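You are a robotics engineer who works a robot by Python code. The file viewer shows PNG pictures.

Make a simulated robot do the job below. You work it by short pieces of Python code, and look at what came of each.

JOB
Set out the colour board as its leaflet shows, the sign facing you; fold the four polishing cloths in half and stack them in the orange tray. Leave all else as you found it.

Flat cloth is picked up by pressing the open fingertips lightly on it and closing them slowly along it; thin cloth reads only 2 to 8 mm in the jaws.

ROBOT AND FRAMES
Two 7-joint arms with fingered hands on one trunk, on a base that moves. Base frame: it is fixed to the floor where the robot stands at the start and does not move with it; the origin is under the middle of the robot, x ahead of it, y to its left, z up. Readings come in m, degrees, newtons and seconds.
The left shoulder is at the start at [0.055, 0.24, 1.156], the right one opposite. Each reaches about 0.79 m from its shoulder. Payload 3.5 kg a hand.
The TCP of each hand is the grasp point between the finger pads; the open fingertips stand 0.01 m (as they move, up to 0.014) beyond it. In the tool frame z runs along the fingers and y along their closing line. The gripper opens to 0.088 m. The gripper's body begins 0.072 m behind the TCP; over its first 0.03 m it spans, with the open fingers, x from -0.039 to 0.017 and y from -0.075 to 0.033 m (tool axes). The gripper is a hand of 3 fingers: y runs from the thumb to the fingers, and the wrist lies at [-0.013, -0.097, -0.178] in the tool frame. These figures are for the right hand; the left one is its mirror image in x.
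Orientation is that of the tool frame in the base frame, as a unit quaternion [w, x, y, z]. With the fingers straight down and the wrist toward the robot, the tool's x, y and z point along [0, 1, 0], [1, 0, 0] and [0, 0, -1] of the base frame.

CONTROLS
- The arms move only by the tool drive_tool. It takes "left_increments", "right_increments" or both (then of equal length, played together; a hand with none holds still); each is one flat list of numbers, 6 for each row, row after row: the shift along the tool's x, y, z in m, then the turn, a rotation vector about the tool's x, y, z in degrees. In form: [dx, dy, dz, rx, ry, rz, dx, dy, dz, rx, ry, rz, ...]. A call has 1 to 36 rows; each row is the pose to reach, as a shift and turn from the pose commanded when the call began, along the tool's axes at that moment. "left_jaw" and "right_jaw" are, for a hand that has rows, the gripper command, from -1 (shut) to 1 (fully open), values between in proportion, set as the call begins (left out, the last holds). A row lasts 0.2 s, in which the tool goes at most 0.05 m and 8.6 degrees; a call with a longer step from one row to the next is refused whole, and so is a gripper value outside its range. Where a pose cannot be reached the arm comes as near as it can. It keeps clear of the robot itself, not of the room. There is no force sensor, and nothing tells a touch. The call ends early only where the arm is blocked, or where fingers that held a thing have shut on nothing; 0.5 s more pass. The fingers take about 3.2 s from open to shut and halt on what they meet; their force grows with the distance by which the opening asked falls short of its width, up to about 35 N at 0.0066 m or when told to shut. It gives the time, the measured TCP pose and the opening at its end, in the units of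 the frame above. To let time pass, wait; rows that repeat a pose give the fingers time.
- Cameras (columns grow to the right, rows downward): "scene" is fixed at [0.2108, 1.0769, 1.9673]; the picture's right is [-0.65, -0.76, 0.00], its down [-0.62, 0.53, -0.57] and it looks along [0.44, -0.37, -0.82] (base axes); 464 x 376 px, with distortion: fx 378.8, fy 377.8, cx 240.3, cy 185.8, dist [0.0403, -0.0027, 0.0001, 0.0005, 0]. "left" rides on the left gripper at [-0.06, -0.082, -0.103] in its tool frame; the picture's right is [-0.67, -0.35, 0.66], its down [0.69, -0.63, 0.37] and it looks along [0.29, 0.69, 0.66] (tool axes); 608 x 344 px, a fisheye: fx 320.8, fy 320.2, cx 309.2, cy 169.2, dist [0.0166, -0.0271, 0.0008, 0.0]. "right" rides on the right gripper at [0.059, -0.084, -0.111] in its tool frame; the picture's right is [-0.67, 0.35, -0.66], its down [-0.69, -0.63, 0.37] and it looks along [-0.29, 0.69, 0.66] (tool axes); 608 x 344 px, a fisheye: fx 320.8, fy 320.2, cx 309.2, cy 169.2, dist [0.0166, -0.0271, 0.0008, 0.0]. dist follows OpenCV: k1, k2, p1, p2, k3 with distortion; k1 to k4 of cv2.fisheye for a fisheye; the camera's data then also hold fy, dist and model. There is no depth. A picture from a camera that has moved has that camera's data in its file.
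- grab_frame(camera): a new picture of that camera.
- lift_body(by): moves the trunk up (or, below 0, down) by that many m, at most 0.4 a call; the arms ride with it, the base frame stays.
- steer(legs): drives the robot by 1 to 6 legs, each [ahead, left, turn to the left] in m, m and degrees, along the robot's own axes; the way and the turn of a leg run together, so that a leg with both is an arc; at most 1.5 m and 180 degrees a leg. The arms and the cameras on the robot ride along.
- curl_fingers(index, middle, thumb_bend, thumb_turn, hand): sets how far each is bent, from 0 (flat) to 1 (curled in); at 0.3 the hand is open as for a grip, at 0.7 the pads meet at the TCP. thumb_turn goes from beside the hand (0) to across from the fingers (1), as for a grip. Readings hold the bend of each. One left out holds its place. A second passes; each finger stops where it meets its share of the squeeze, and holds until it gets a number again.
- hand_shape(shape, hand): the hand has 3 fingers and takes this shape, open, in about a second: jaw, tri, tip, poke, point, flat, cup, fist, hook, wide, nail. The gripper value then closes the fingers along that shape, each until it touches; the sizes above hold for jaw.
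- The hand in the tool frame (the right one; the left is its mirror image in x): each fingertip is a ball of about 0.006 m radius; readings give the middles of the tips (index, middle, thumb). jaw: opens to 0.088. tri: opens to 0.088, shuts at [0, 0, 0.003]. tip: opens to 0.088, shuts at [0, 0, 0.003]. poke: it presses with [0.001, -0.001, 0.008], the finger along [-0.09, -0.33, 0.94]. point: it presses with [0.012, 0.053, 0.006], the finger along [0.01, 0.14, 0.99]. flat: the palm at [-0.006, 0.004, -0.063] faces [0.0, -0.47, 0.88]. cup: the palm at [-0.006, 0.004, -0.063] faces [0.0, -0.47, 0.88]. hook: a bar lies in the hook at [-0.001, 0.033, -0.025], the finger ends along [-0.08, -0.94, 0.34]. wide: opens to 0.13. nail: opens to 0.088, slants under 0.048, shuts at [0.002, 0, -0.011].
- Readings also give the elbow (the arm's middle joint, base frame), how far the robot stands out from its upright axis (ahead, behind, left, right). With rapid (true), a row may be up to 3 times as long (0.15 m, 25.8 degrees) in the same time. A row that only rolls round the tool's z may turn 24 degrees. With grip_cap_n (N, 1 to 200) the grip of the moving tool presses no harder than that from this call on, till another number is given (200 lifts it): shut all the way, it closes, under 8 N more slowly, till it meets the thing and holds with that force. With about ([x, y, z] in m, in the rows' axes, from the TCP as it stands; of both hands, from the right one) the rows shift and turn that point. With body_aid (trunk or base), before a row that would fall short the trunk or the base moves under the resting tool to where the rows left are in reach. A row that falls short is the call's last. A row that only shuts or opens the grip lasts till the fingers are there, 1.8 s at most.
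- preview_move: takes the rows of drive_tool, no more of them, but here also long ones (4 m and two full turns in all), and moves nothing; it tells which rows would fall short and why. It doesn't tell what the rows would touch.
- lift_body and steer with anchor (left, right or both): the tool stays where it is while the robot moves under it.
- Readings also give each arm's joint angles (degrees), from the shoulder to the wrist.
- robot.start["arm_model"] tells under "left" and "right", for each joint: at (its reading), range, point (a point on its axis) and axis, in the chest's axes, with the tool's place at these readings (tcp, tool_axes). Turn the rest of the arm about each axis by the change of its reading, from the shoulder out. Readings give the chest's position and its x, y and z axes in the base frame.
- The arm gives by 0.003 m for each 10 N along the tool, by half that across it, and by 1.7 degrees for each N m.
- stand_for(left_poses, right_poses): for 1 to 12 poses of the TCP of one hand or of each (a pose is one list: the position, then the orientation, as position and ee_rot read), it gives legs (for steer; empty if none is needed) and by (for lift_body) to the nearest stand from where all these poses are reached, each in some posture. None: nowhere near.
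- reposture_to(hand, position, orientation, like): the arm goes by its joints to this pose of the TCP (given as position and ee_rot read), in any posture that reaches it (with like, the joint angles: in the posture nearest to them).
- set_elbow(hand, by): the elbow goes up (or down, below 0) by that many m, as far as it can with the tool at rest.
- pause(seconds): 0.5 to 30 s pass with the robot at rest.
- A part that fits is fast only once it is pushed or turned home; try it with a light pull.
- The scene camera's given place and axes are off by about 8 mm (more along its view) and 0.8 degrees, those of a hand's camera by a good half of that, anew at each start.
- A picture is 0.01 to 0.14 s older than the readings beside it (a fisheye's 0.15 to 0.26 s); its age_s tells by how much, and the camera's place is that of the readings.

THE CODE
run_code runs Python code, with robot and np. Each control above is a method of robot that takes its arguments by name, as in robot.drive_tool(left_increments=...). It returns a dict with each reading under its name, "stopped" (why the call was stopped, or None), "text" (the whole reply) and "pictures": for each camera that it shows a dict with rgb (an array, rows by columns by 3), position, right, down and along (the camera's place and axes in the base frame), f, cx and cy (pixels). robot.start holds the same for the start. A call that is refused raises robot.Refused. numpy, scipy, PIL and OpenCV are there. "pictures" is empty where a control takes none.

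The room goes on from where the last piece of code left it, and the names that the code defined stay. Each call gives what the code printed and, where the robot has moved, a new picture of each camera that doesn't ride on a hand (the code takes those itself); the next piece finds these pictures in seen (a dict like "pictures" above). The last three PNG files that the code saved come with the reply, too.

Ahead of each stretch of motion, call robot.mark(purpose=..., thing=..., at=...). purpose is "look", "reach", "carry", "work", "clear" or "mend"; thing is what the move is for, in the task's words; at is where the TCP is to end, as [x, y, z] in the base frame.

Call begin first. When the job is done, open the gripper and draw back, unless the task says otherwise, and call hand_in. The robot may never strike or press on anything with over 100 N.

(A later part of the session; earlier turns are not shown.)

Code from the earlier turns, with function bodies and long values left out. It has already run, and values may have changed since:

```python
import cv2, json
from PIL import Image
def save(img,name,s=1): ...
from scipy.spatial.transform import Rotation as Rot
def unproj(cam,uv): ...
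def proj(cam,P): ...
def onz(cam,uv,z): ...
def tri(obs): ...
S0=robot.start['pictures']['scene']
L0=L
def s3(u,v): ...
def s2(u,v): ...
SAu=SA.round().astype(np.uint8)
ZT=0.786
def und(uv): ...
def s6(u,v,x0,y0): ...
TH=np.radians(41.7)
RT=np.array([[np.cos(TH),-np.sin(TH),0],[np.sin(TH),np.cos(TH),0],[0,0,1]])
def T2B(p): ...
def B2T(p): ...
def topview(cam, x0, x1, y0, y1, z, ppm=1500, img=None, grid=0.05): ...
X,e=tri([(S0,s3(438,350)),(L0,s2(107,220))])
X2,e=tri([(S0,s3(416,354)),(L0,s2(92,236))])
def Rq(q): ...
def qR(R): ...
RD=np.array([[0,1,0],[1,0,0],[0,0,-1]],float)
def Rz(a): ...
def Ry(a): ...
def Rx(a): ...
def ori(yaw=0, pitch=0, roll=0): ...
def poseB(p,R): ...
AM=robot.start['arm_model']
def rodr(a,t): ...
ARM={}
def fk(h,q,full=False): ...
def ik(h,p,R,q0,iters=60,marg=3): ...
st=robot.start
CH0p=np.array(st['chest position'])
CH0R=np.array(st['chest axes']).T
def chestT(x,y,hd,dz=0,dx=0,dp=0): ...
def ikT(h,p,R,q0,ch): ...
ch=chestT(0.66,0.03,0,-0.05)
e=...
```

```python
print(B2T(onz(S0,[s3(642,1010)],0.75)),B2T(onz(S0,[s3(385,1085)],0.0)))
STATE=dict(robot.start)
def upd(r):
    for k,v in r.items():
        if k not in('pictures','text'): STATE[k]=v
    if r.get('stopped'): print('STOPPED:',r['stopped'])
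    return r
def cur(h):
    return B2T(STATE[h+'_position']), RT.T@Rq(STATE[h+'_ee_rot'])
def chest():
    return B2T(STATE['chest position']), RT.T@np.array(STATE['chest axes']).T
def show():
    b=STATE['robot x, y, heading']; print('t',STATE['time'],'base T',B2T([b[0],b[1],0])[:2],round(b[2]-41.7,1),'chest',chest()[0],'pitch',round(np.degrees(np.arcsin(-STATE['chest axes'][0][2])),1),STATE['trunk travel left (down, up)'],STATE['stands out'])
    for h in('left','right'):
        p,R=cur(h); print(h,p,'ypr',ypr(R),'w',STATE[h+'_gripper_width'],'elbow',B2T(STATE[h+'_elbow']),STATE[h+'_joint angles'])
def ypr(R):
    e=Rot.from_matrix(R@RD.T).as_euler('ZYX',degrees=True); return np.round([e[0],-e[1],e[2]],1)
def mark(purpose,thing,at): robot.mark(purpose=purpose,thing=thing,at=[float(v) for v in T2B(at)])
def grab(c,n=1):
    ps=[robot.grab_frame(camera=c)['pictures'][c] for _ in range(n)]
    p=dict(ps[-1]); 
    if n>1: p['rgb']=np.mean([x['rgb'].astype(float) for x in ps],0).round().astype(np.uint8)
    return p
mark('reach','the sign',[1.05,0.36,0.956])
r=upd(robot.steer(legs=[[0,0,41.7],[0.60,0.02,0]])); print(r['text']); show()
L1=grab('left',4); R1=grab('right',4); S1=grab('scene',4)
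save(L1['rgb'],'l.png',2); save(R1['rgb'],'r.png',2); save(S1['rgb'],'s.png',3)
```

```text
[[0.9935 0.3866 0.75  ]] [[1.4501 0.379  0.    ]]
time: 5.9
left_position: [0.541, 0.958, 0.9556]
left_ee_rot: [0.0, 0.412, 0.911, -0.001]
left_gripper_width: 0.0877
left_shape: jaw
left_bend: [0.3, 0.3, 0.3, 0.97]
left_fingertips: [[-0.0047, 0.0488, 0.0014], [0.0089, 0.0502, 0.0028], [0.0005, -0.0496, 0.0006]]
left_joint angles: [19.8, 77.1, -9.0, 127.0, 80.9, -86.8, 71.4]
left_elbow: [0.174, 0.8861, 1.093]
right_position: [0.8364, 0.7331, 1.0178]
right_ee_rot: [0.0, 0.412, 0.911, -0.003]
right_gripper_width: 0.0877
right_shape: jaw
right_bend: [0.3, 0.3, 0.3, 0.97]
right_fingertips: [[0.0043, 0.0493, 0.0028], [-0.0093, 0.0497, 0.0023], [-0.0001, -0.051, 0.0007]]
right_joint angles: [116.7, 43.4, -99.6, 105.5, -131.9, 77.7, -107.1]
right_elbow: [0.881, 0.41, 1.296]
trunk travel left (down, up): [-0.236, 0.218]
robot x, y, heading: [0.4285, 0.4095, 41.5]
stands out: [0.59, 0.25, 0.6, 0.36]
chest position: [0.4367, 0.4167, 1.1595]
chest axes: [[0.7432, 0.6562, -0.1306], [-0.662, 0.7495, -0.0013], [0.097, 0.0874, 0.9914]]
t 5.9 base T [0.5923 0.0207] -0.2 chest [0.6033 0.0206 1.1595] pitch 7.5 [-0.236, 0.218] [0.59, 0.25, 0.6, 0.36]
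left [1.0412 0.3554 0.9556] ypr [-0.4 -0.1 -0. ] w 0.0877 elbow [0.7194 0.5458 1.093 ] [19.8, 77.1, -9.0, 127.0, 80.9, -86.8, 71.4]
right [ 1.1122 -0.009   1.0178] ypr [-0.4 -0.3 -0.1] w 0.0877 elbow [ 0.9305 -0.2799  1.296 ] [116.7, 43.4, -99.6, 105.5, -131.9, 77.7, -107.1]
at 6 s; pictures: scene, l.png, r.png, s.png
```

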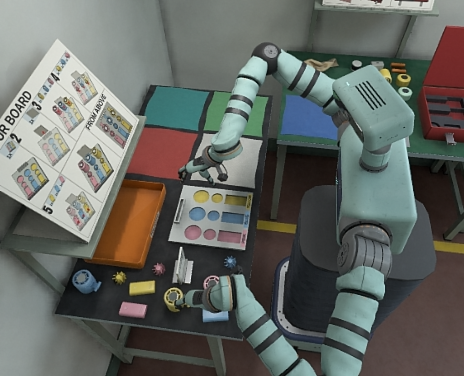

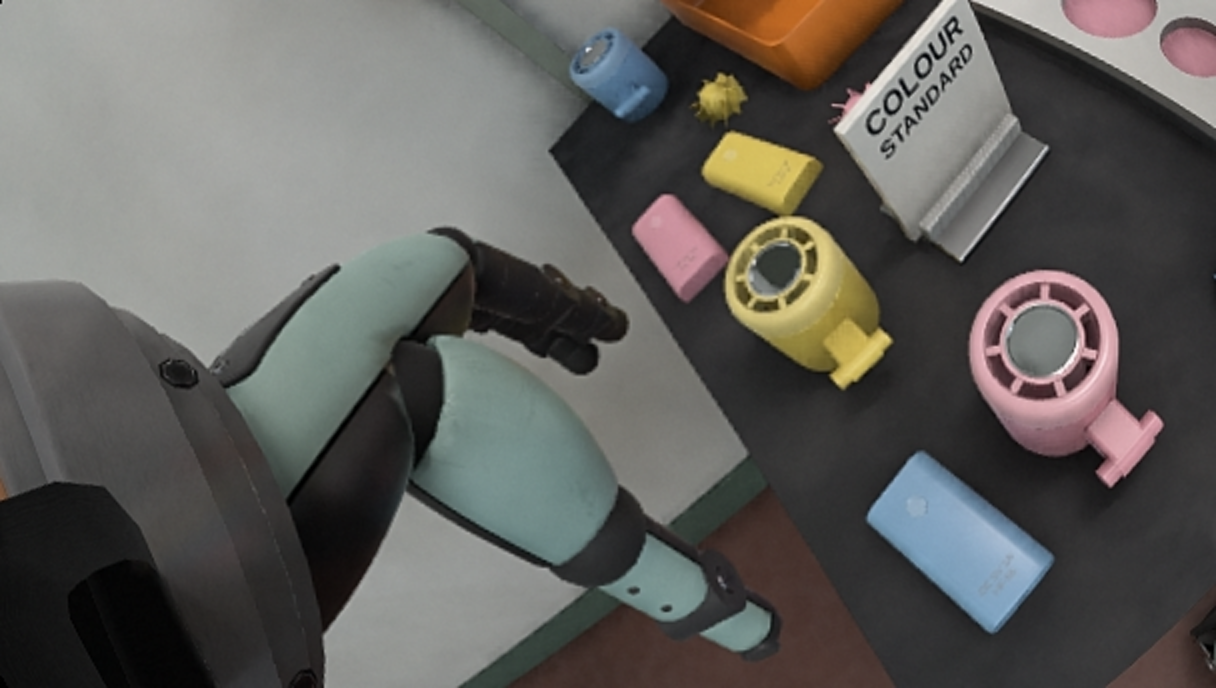

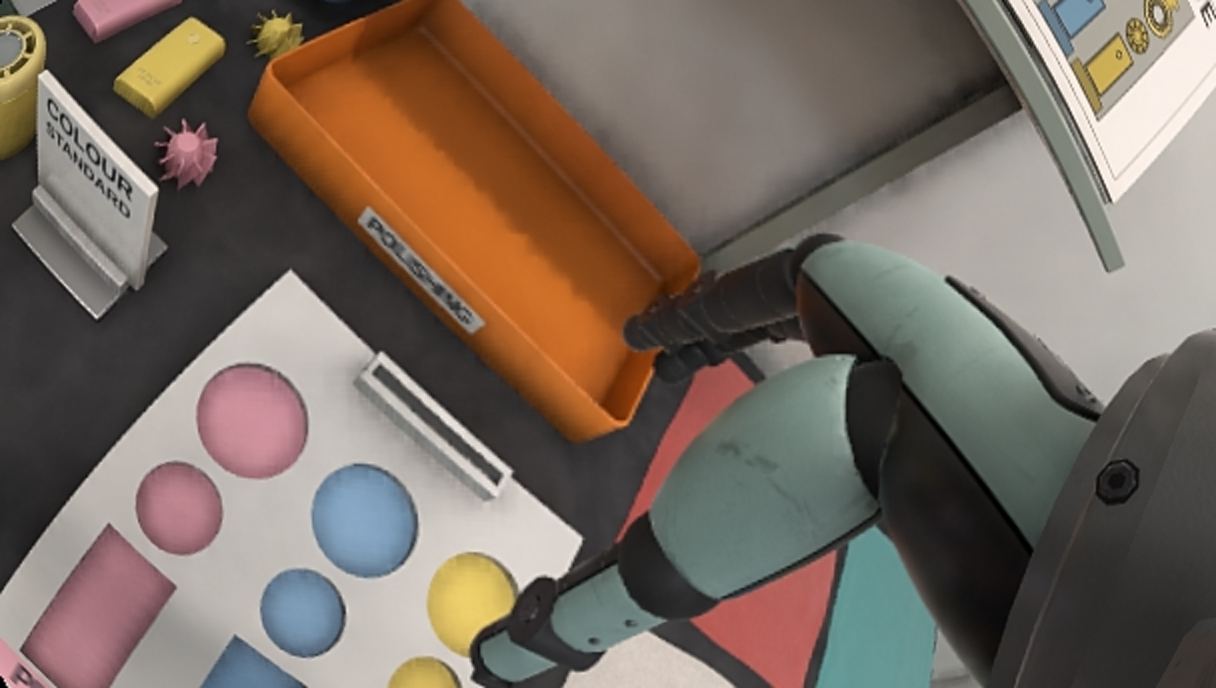

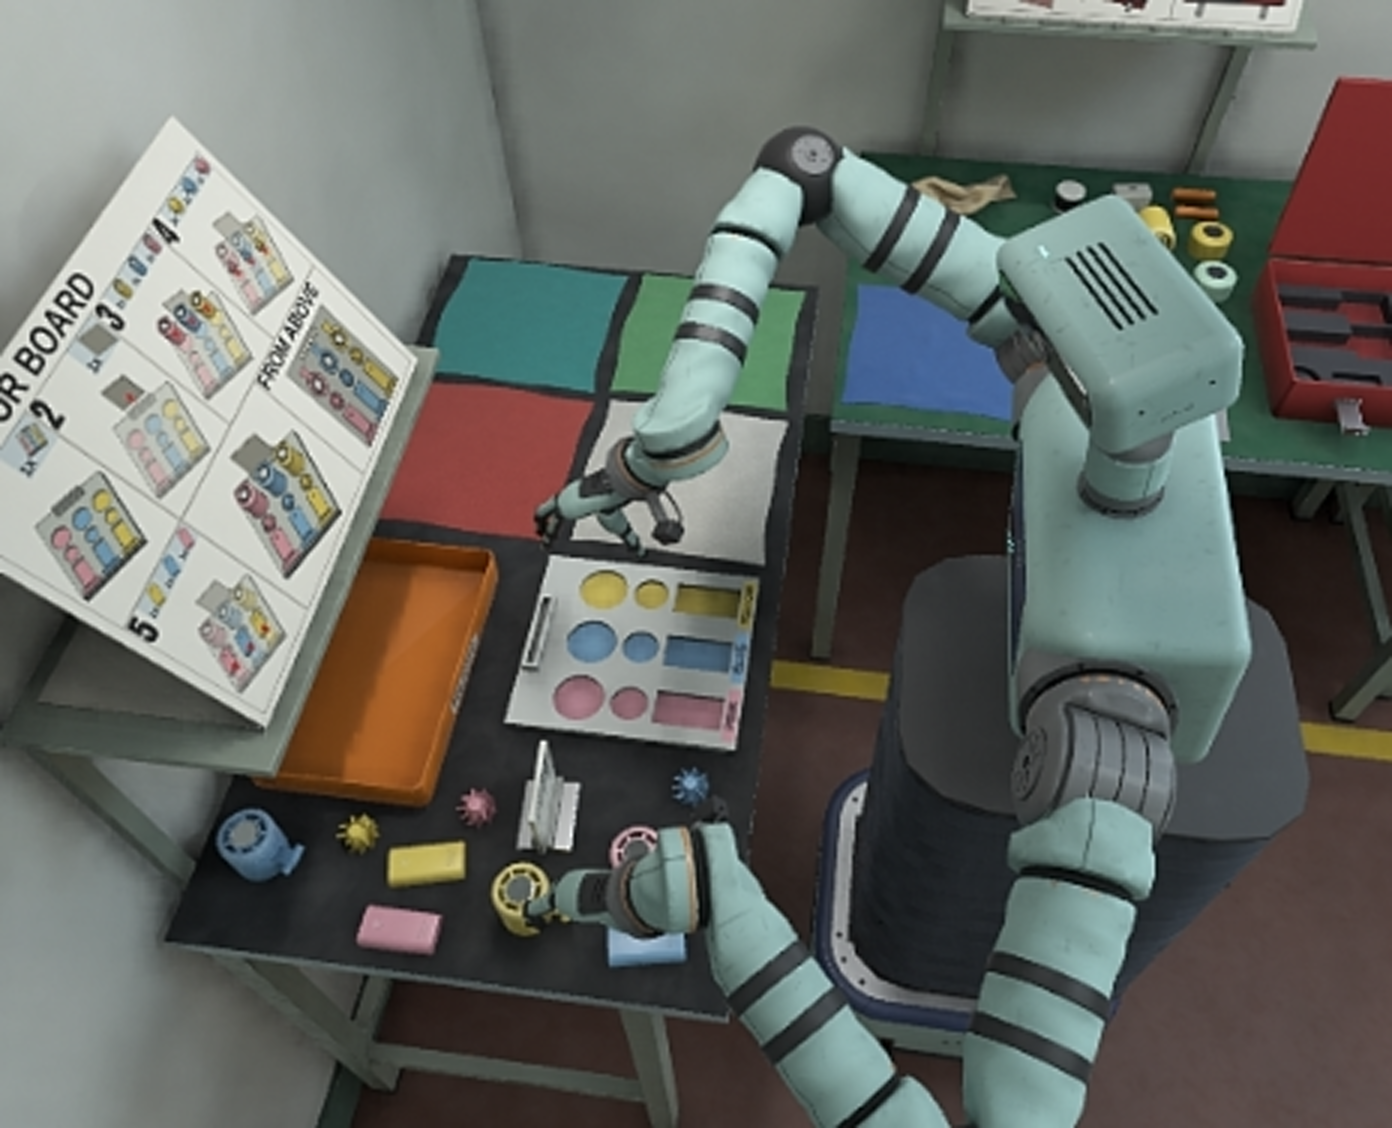

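```python
def crop(cam,x0,y0,x1,y1,s=6,name=None,pts=None,step=10,lines=None):
    img=cam['rgb'] if isinstance(cam,dict) else cam
    o=cv2.resize(img[y0:y1,x0:x1],None,fx=s,fy=s,interpolation=cv2.INTER_CUBIC)
    for x in range((x0//step+1)*step,x1,step):
        c=int((x-x0+.5)*s); cv2.line(o,(c,0),(c,8),(255,255,0),1); cv2.putText(o,str(x),(c-12,20),0,0.38,(255,255,0),1)
    for y in range((y0//step+1)*step,y1,step):
        c=int((y-y0+.5)*s); cv2.line(o,(0,c),(8,c),(255,255,0),1); cv2.putText(o,str(y),(10,c+4),0,0.38,(255,255,0),1)
    if pts is not None:
        for u,v in pts:
            cv2.drawMarker(o,(int(round((u-x0+.5)*s-.5)),int(round((v-y0+.5)*s-.5))),(255,0,0),cv2.MARKER_CROSS,9,1)
    if lines is not None:
        for ln in lines:
            q=((np.array(ln)-[x0,y0]+.5)*s-.5)
            cv2.polylines(o,[np.round(q*16).astype(np.int32)],False,(255,0,0),1,cv2.LINE_AA,4)
    if name: Image.fromarray(o).save(name)
    return o
crop(L1,380,0,600,160,6,'a.png'); crop(R1,0,0,220,170,6,'b.png'); crop(R1,80,120,300,300,6,'c.png')
for z in(0.75,0.8,0.85,0.9): print(B2T(onz(S1,[s3(900,680),s3(1305,740),s3(990,557),s3(1190,838)],z)))
```

```text
[[ 0.7498 -0.0317  0.75  ]
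 [ 0.2813 -0.0167  0.75  ]
 [ 0.6418 -0.2312  0.75  ]
 [ 0.4244  0.1239  0.75  ]]
[[ 0.7548 -0.0031  0.8   ]
 [ 0.3057  0.0113  0.8   ]
 [ 0.6513 -0.1944  0.8   ]
 [ 0.4429  0.1461  0.8   ]]
[[ 0.7599  0.0254  0.85  ]
 [ 0.33    0.0392  0.85  ]
 [ 0.6609 -0.1576  0.85  ]
 [ 0.4614  0.1682  0.85  ]]
[[ 0.765   0.054   0.9   ]
 [ 0.3543  0.0672  0.9   ]
 [ 0.6704 -0.1209  0.9   ]
 [ 0.4798  0.1904  0.9   ]]
at 6 s; pictures: a.png, b.png, c.png
```

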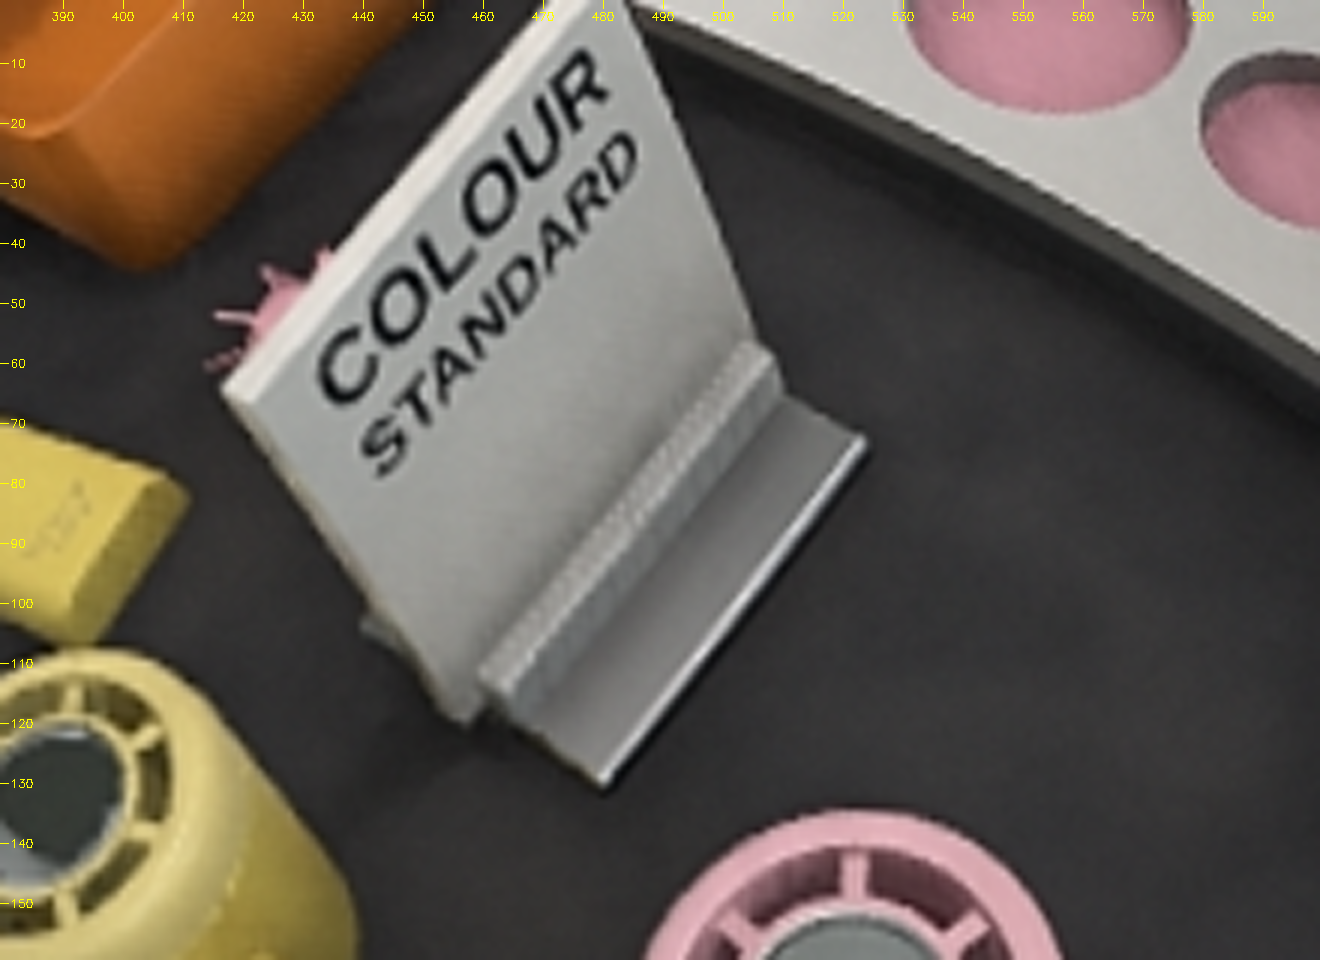

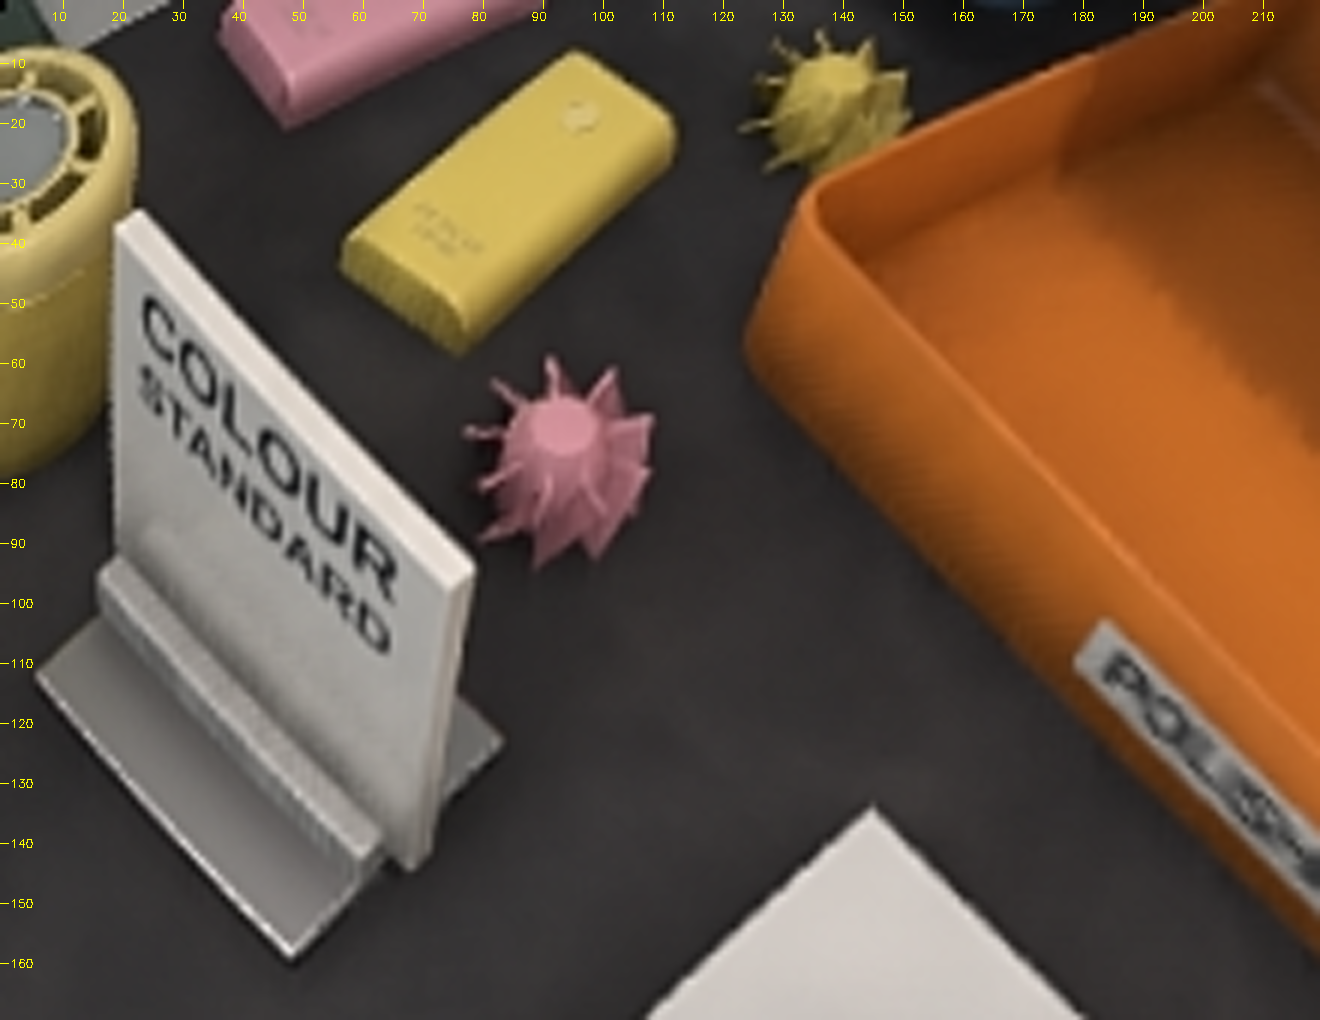

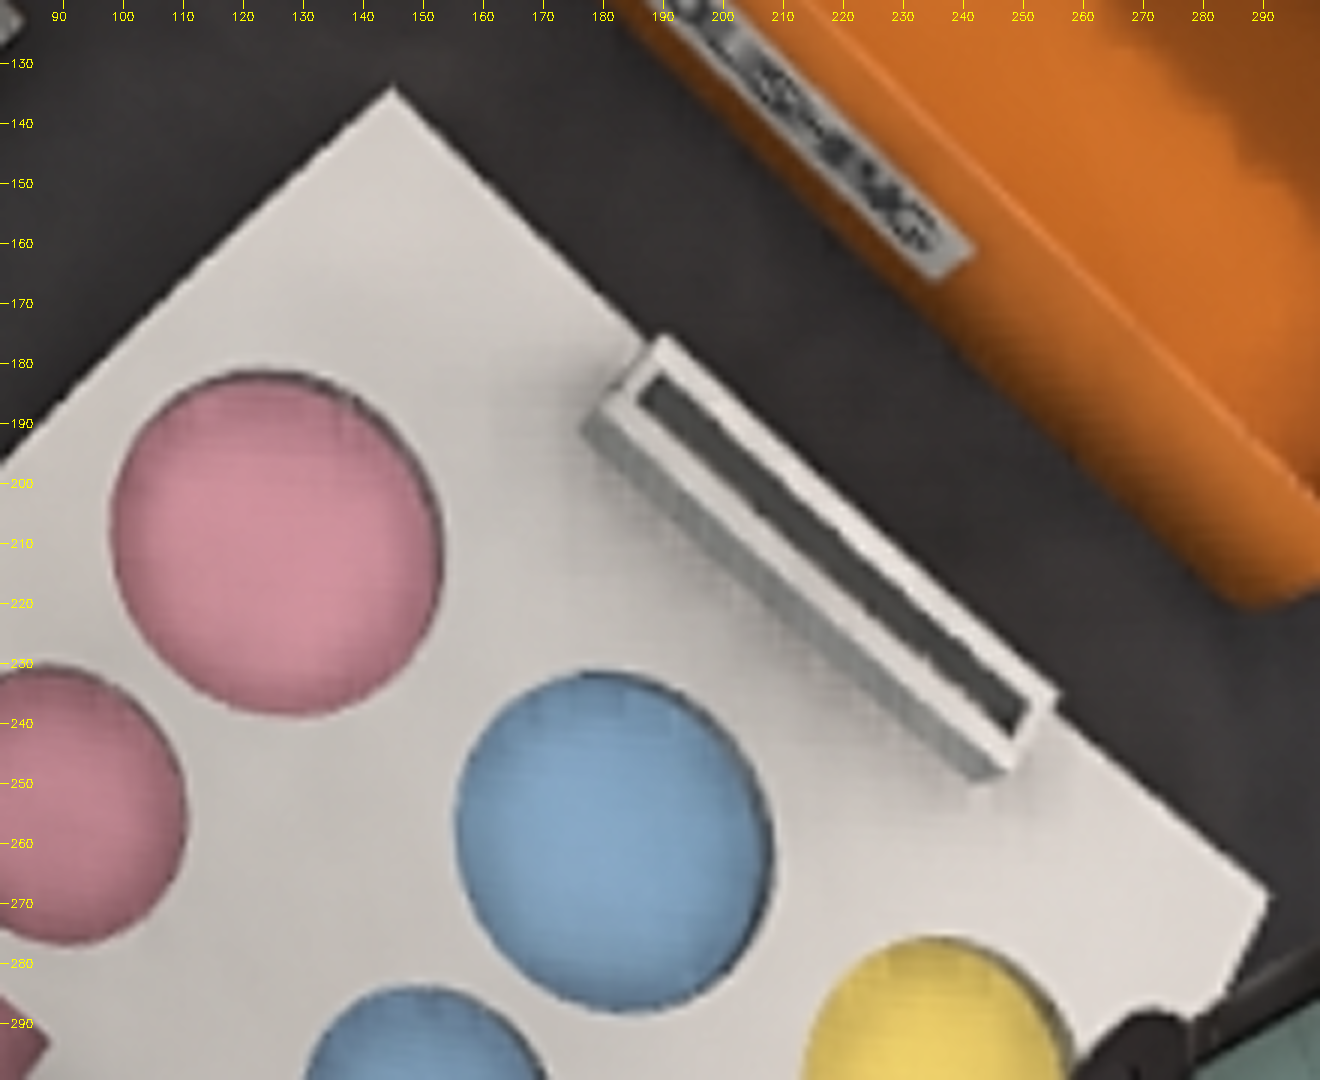

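```python
crop(L1,270,0,430,160,8,'a.png'); crop(L1,410,120,608,330,6,'b.png'); crop(SAu,60,230,250,330,8,'c.png')
```

```text
at 6 s; pictures: a.png, b.png, c.png
```

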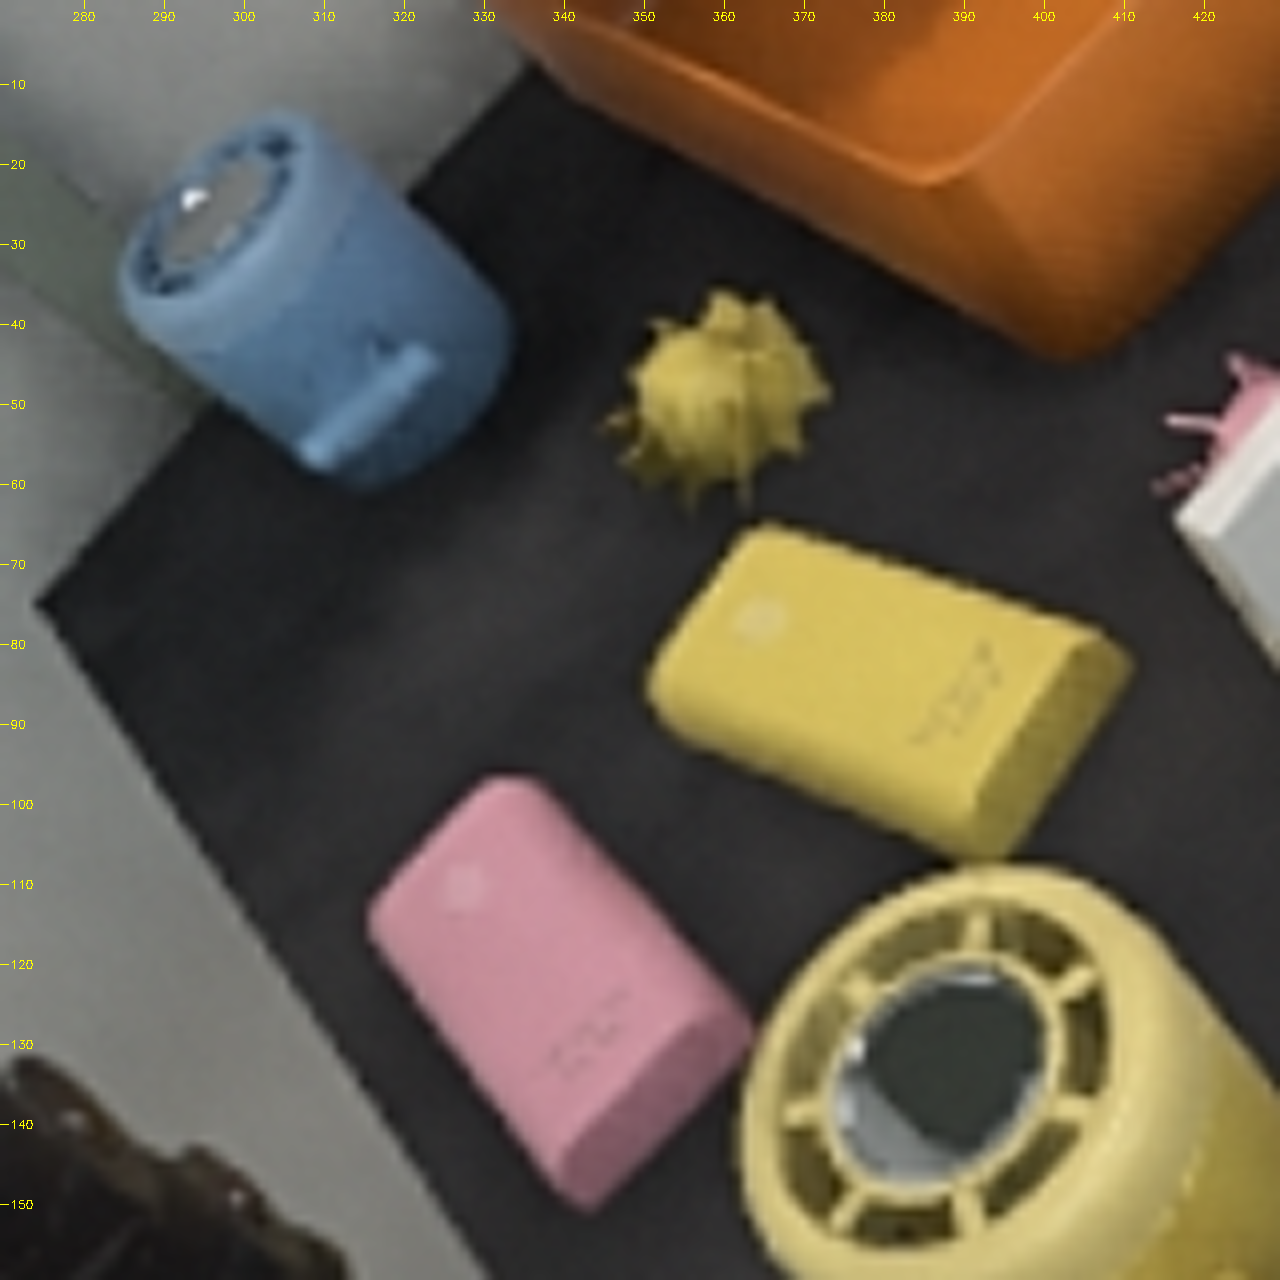

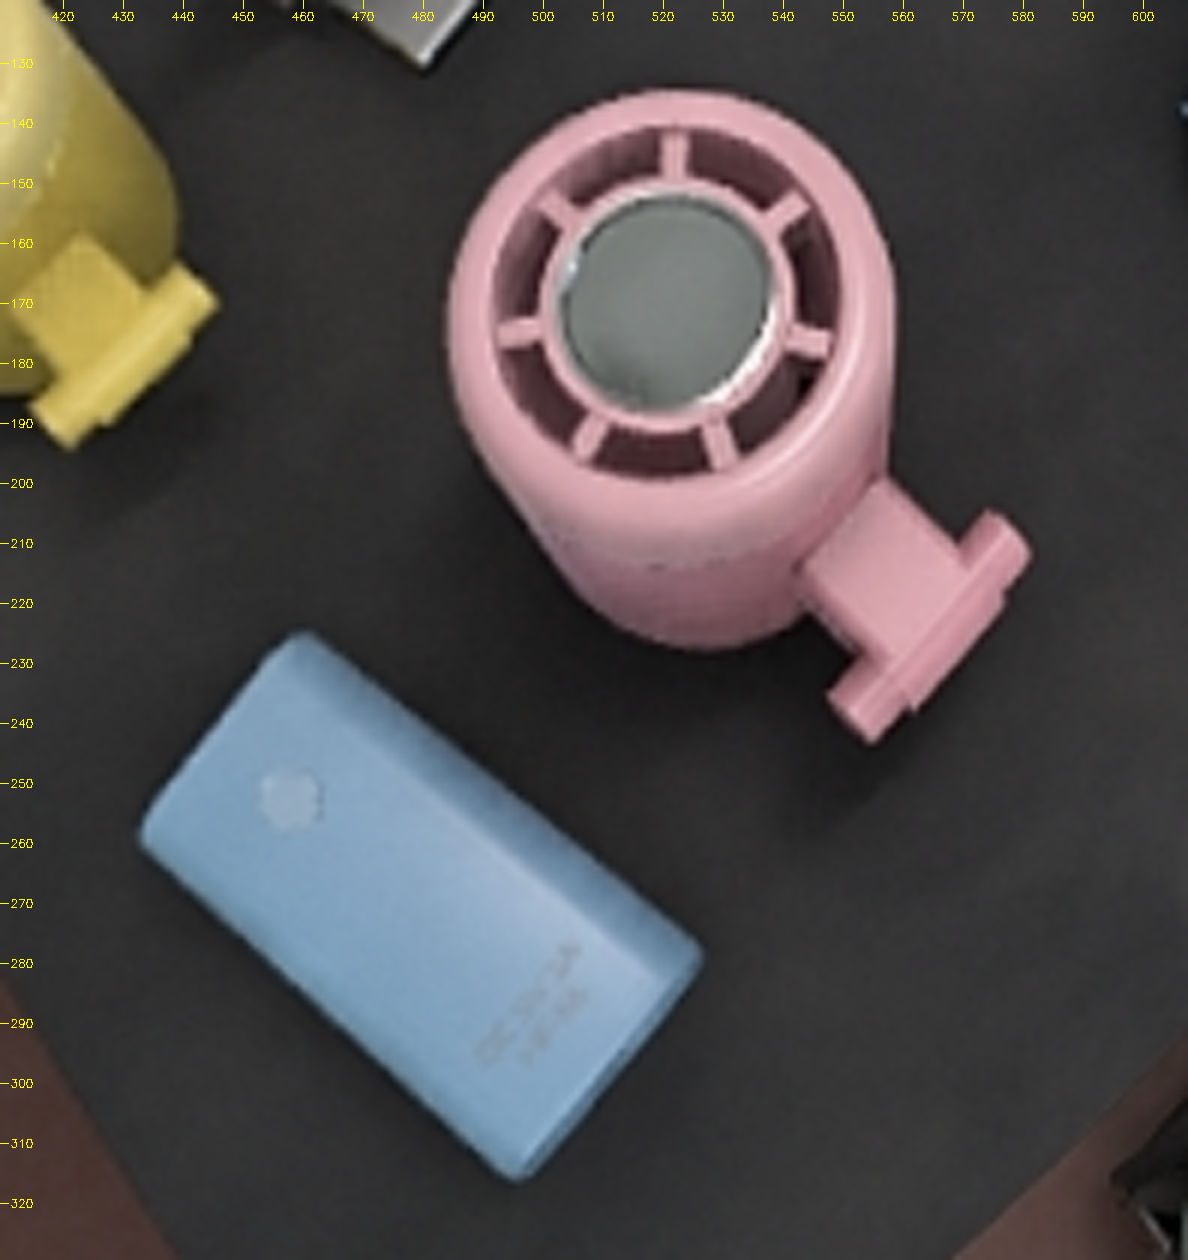

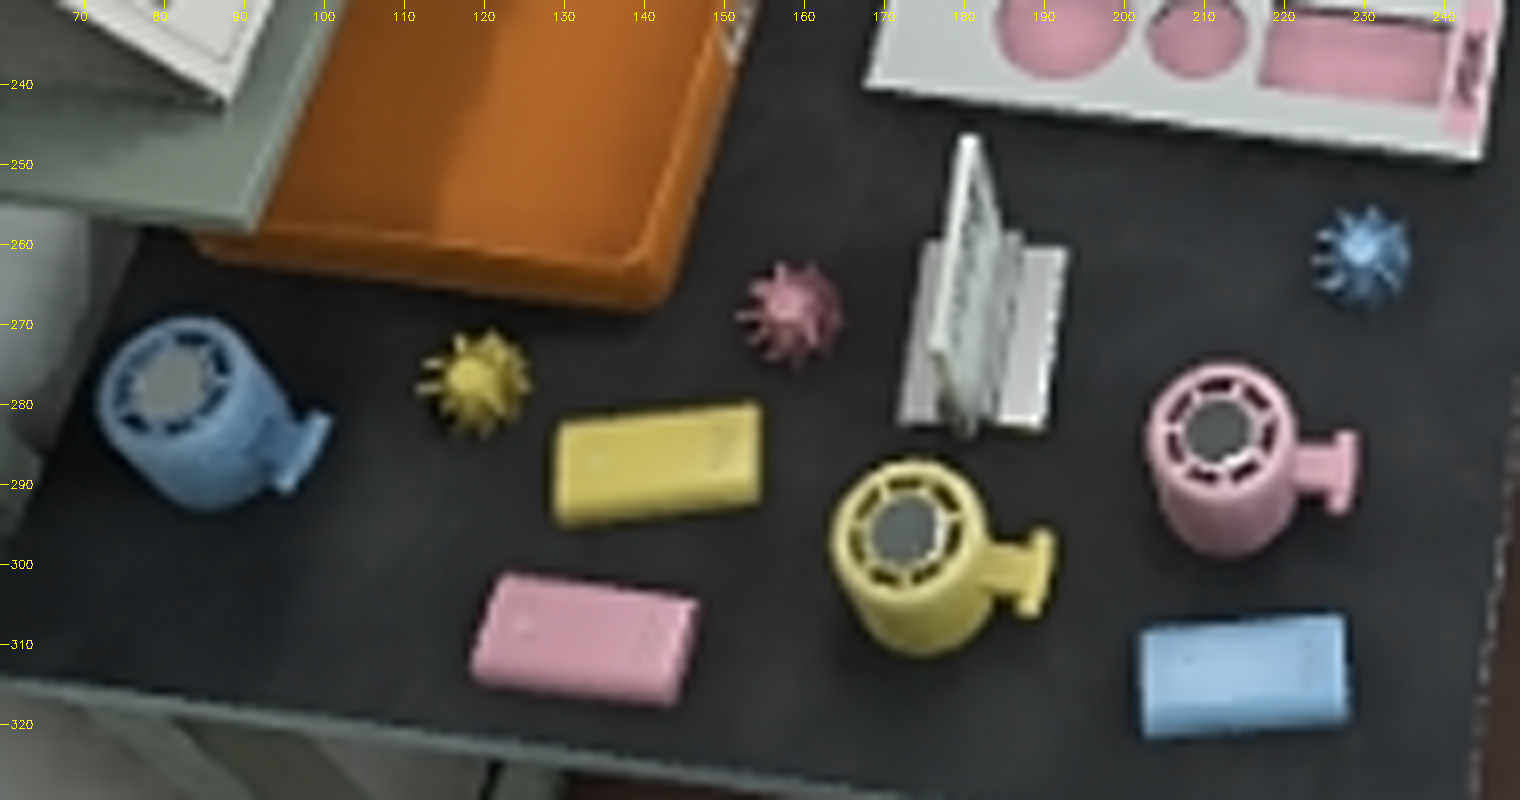

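```python
def tipsW(h,st=None):
    st=st or STATE
    return np.array(st[h+'_position'])+np.array(st[h+'_fingertips'])@Rq(st[h+'_ee_rot']).T
ST1=dict(STATE)
def sphere_outline(cam,C,r):
    d=C-cam['position']; D=np.linalg.norm(d); d/=D
    a=np.cross(d,[0.3,0.5,0.8]); a/=np.linalg.norm(a); b=np.cross(d,a); t=np.linspace(0,2*np.pi,50)
    return proj(cam,C+r*(np.outer(np.cos(t),a)+np.outer(np.sin(t),b)))
a=crop(L1,260,130,330,200,9,lines=[sphere_outline(L1,c,0.006) for c in tipsW('left')])
b=crop(L1,340,274,410,344,9,lines=[sphere_outline(L1,c,0.006) for c in tipsW('left')])
c=crop(R1,295,135,365,205,9,lines=[sphere_outline(R1,c,0.006) for c in tipsW('right')])
d=crop(R1,215,274,285,344,9,lines=[sphere_outline(R1,c,0.006) for c in tipsW('right')])
save(np.vstack([np.hstack([a,b]),np.hstack([c,d])]),'a.png')
print(proj(L1,tipsW('left')),proj(R1,tipsW('right')))
crop(SAu,150,170,270,260,11,'b.png'); crop(R1,0,200,220,344,6,'c.png')
```

```text
[[284.4801 157.336 ]
 [270.0793 173.4131]
 [354.1931 326.8985]] [[324.135  161.2179]
 [340.1669 176.5501]
 [252.3354 325.2711]]
at 6 s; pictures: a.png, b.png, c.png
```

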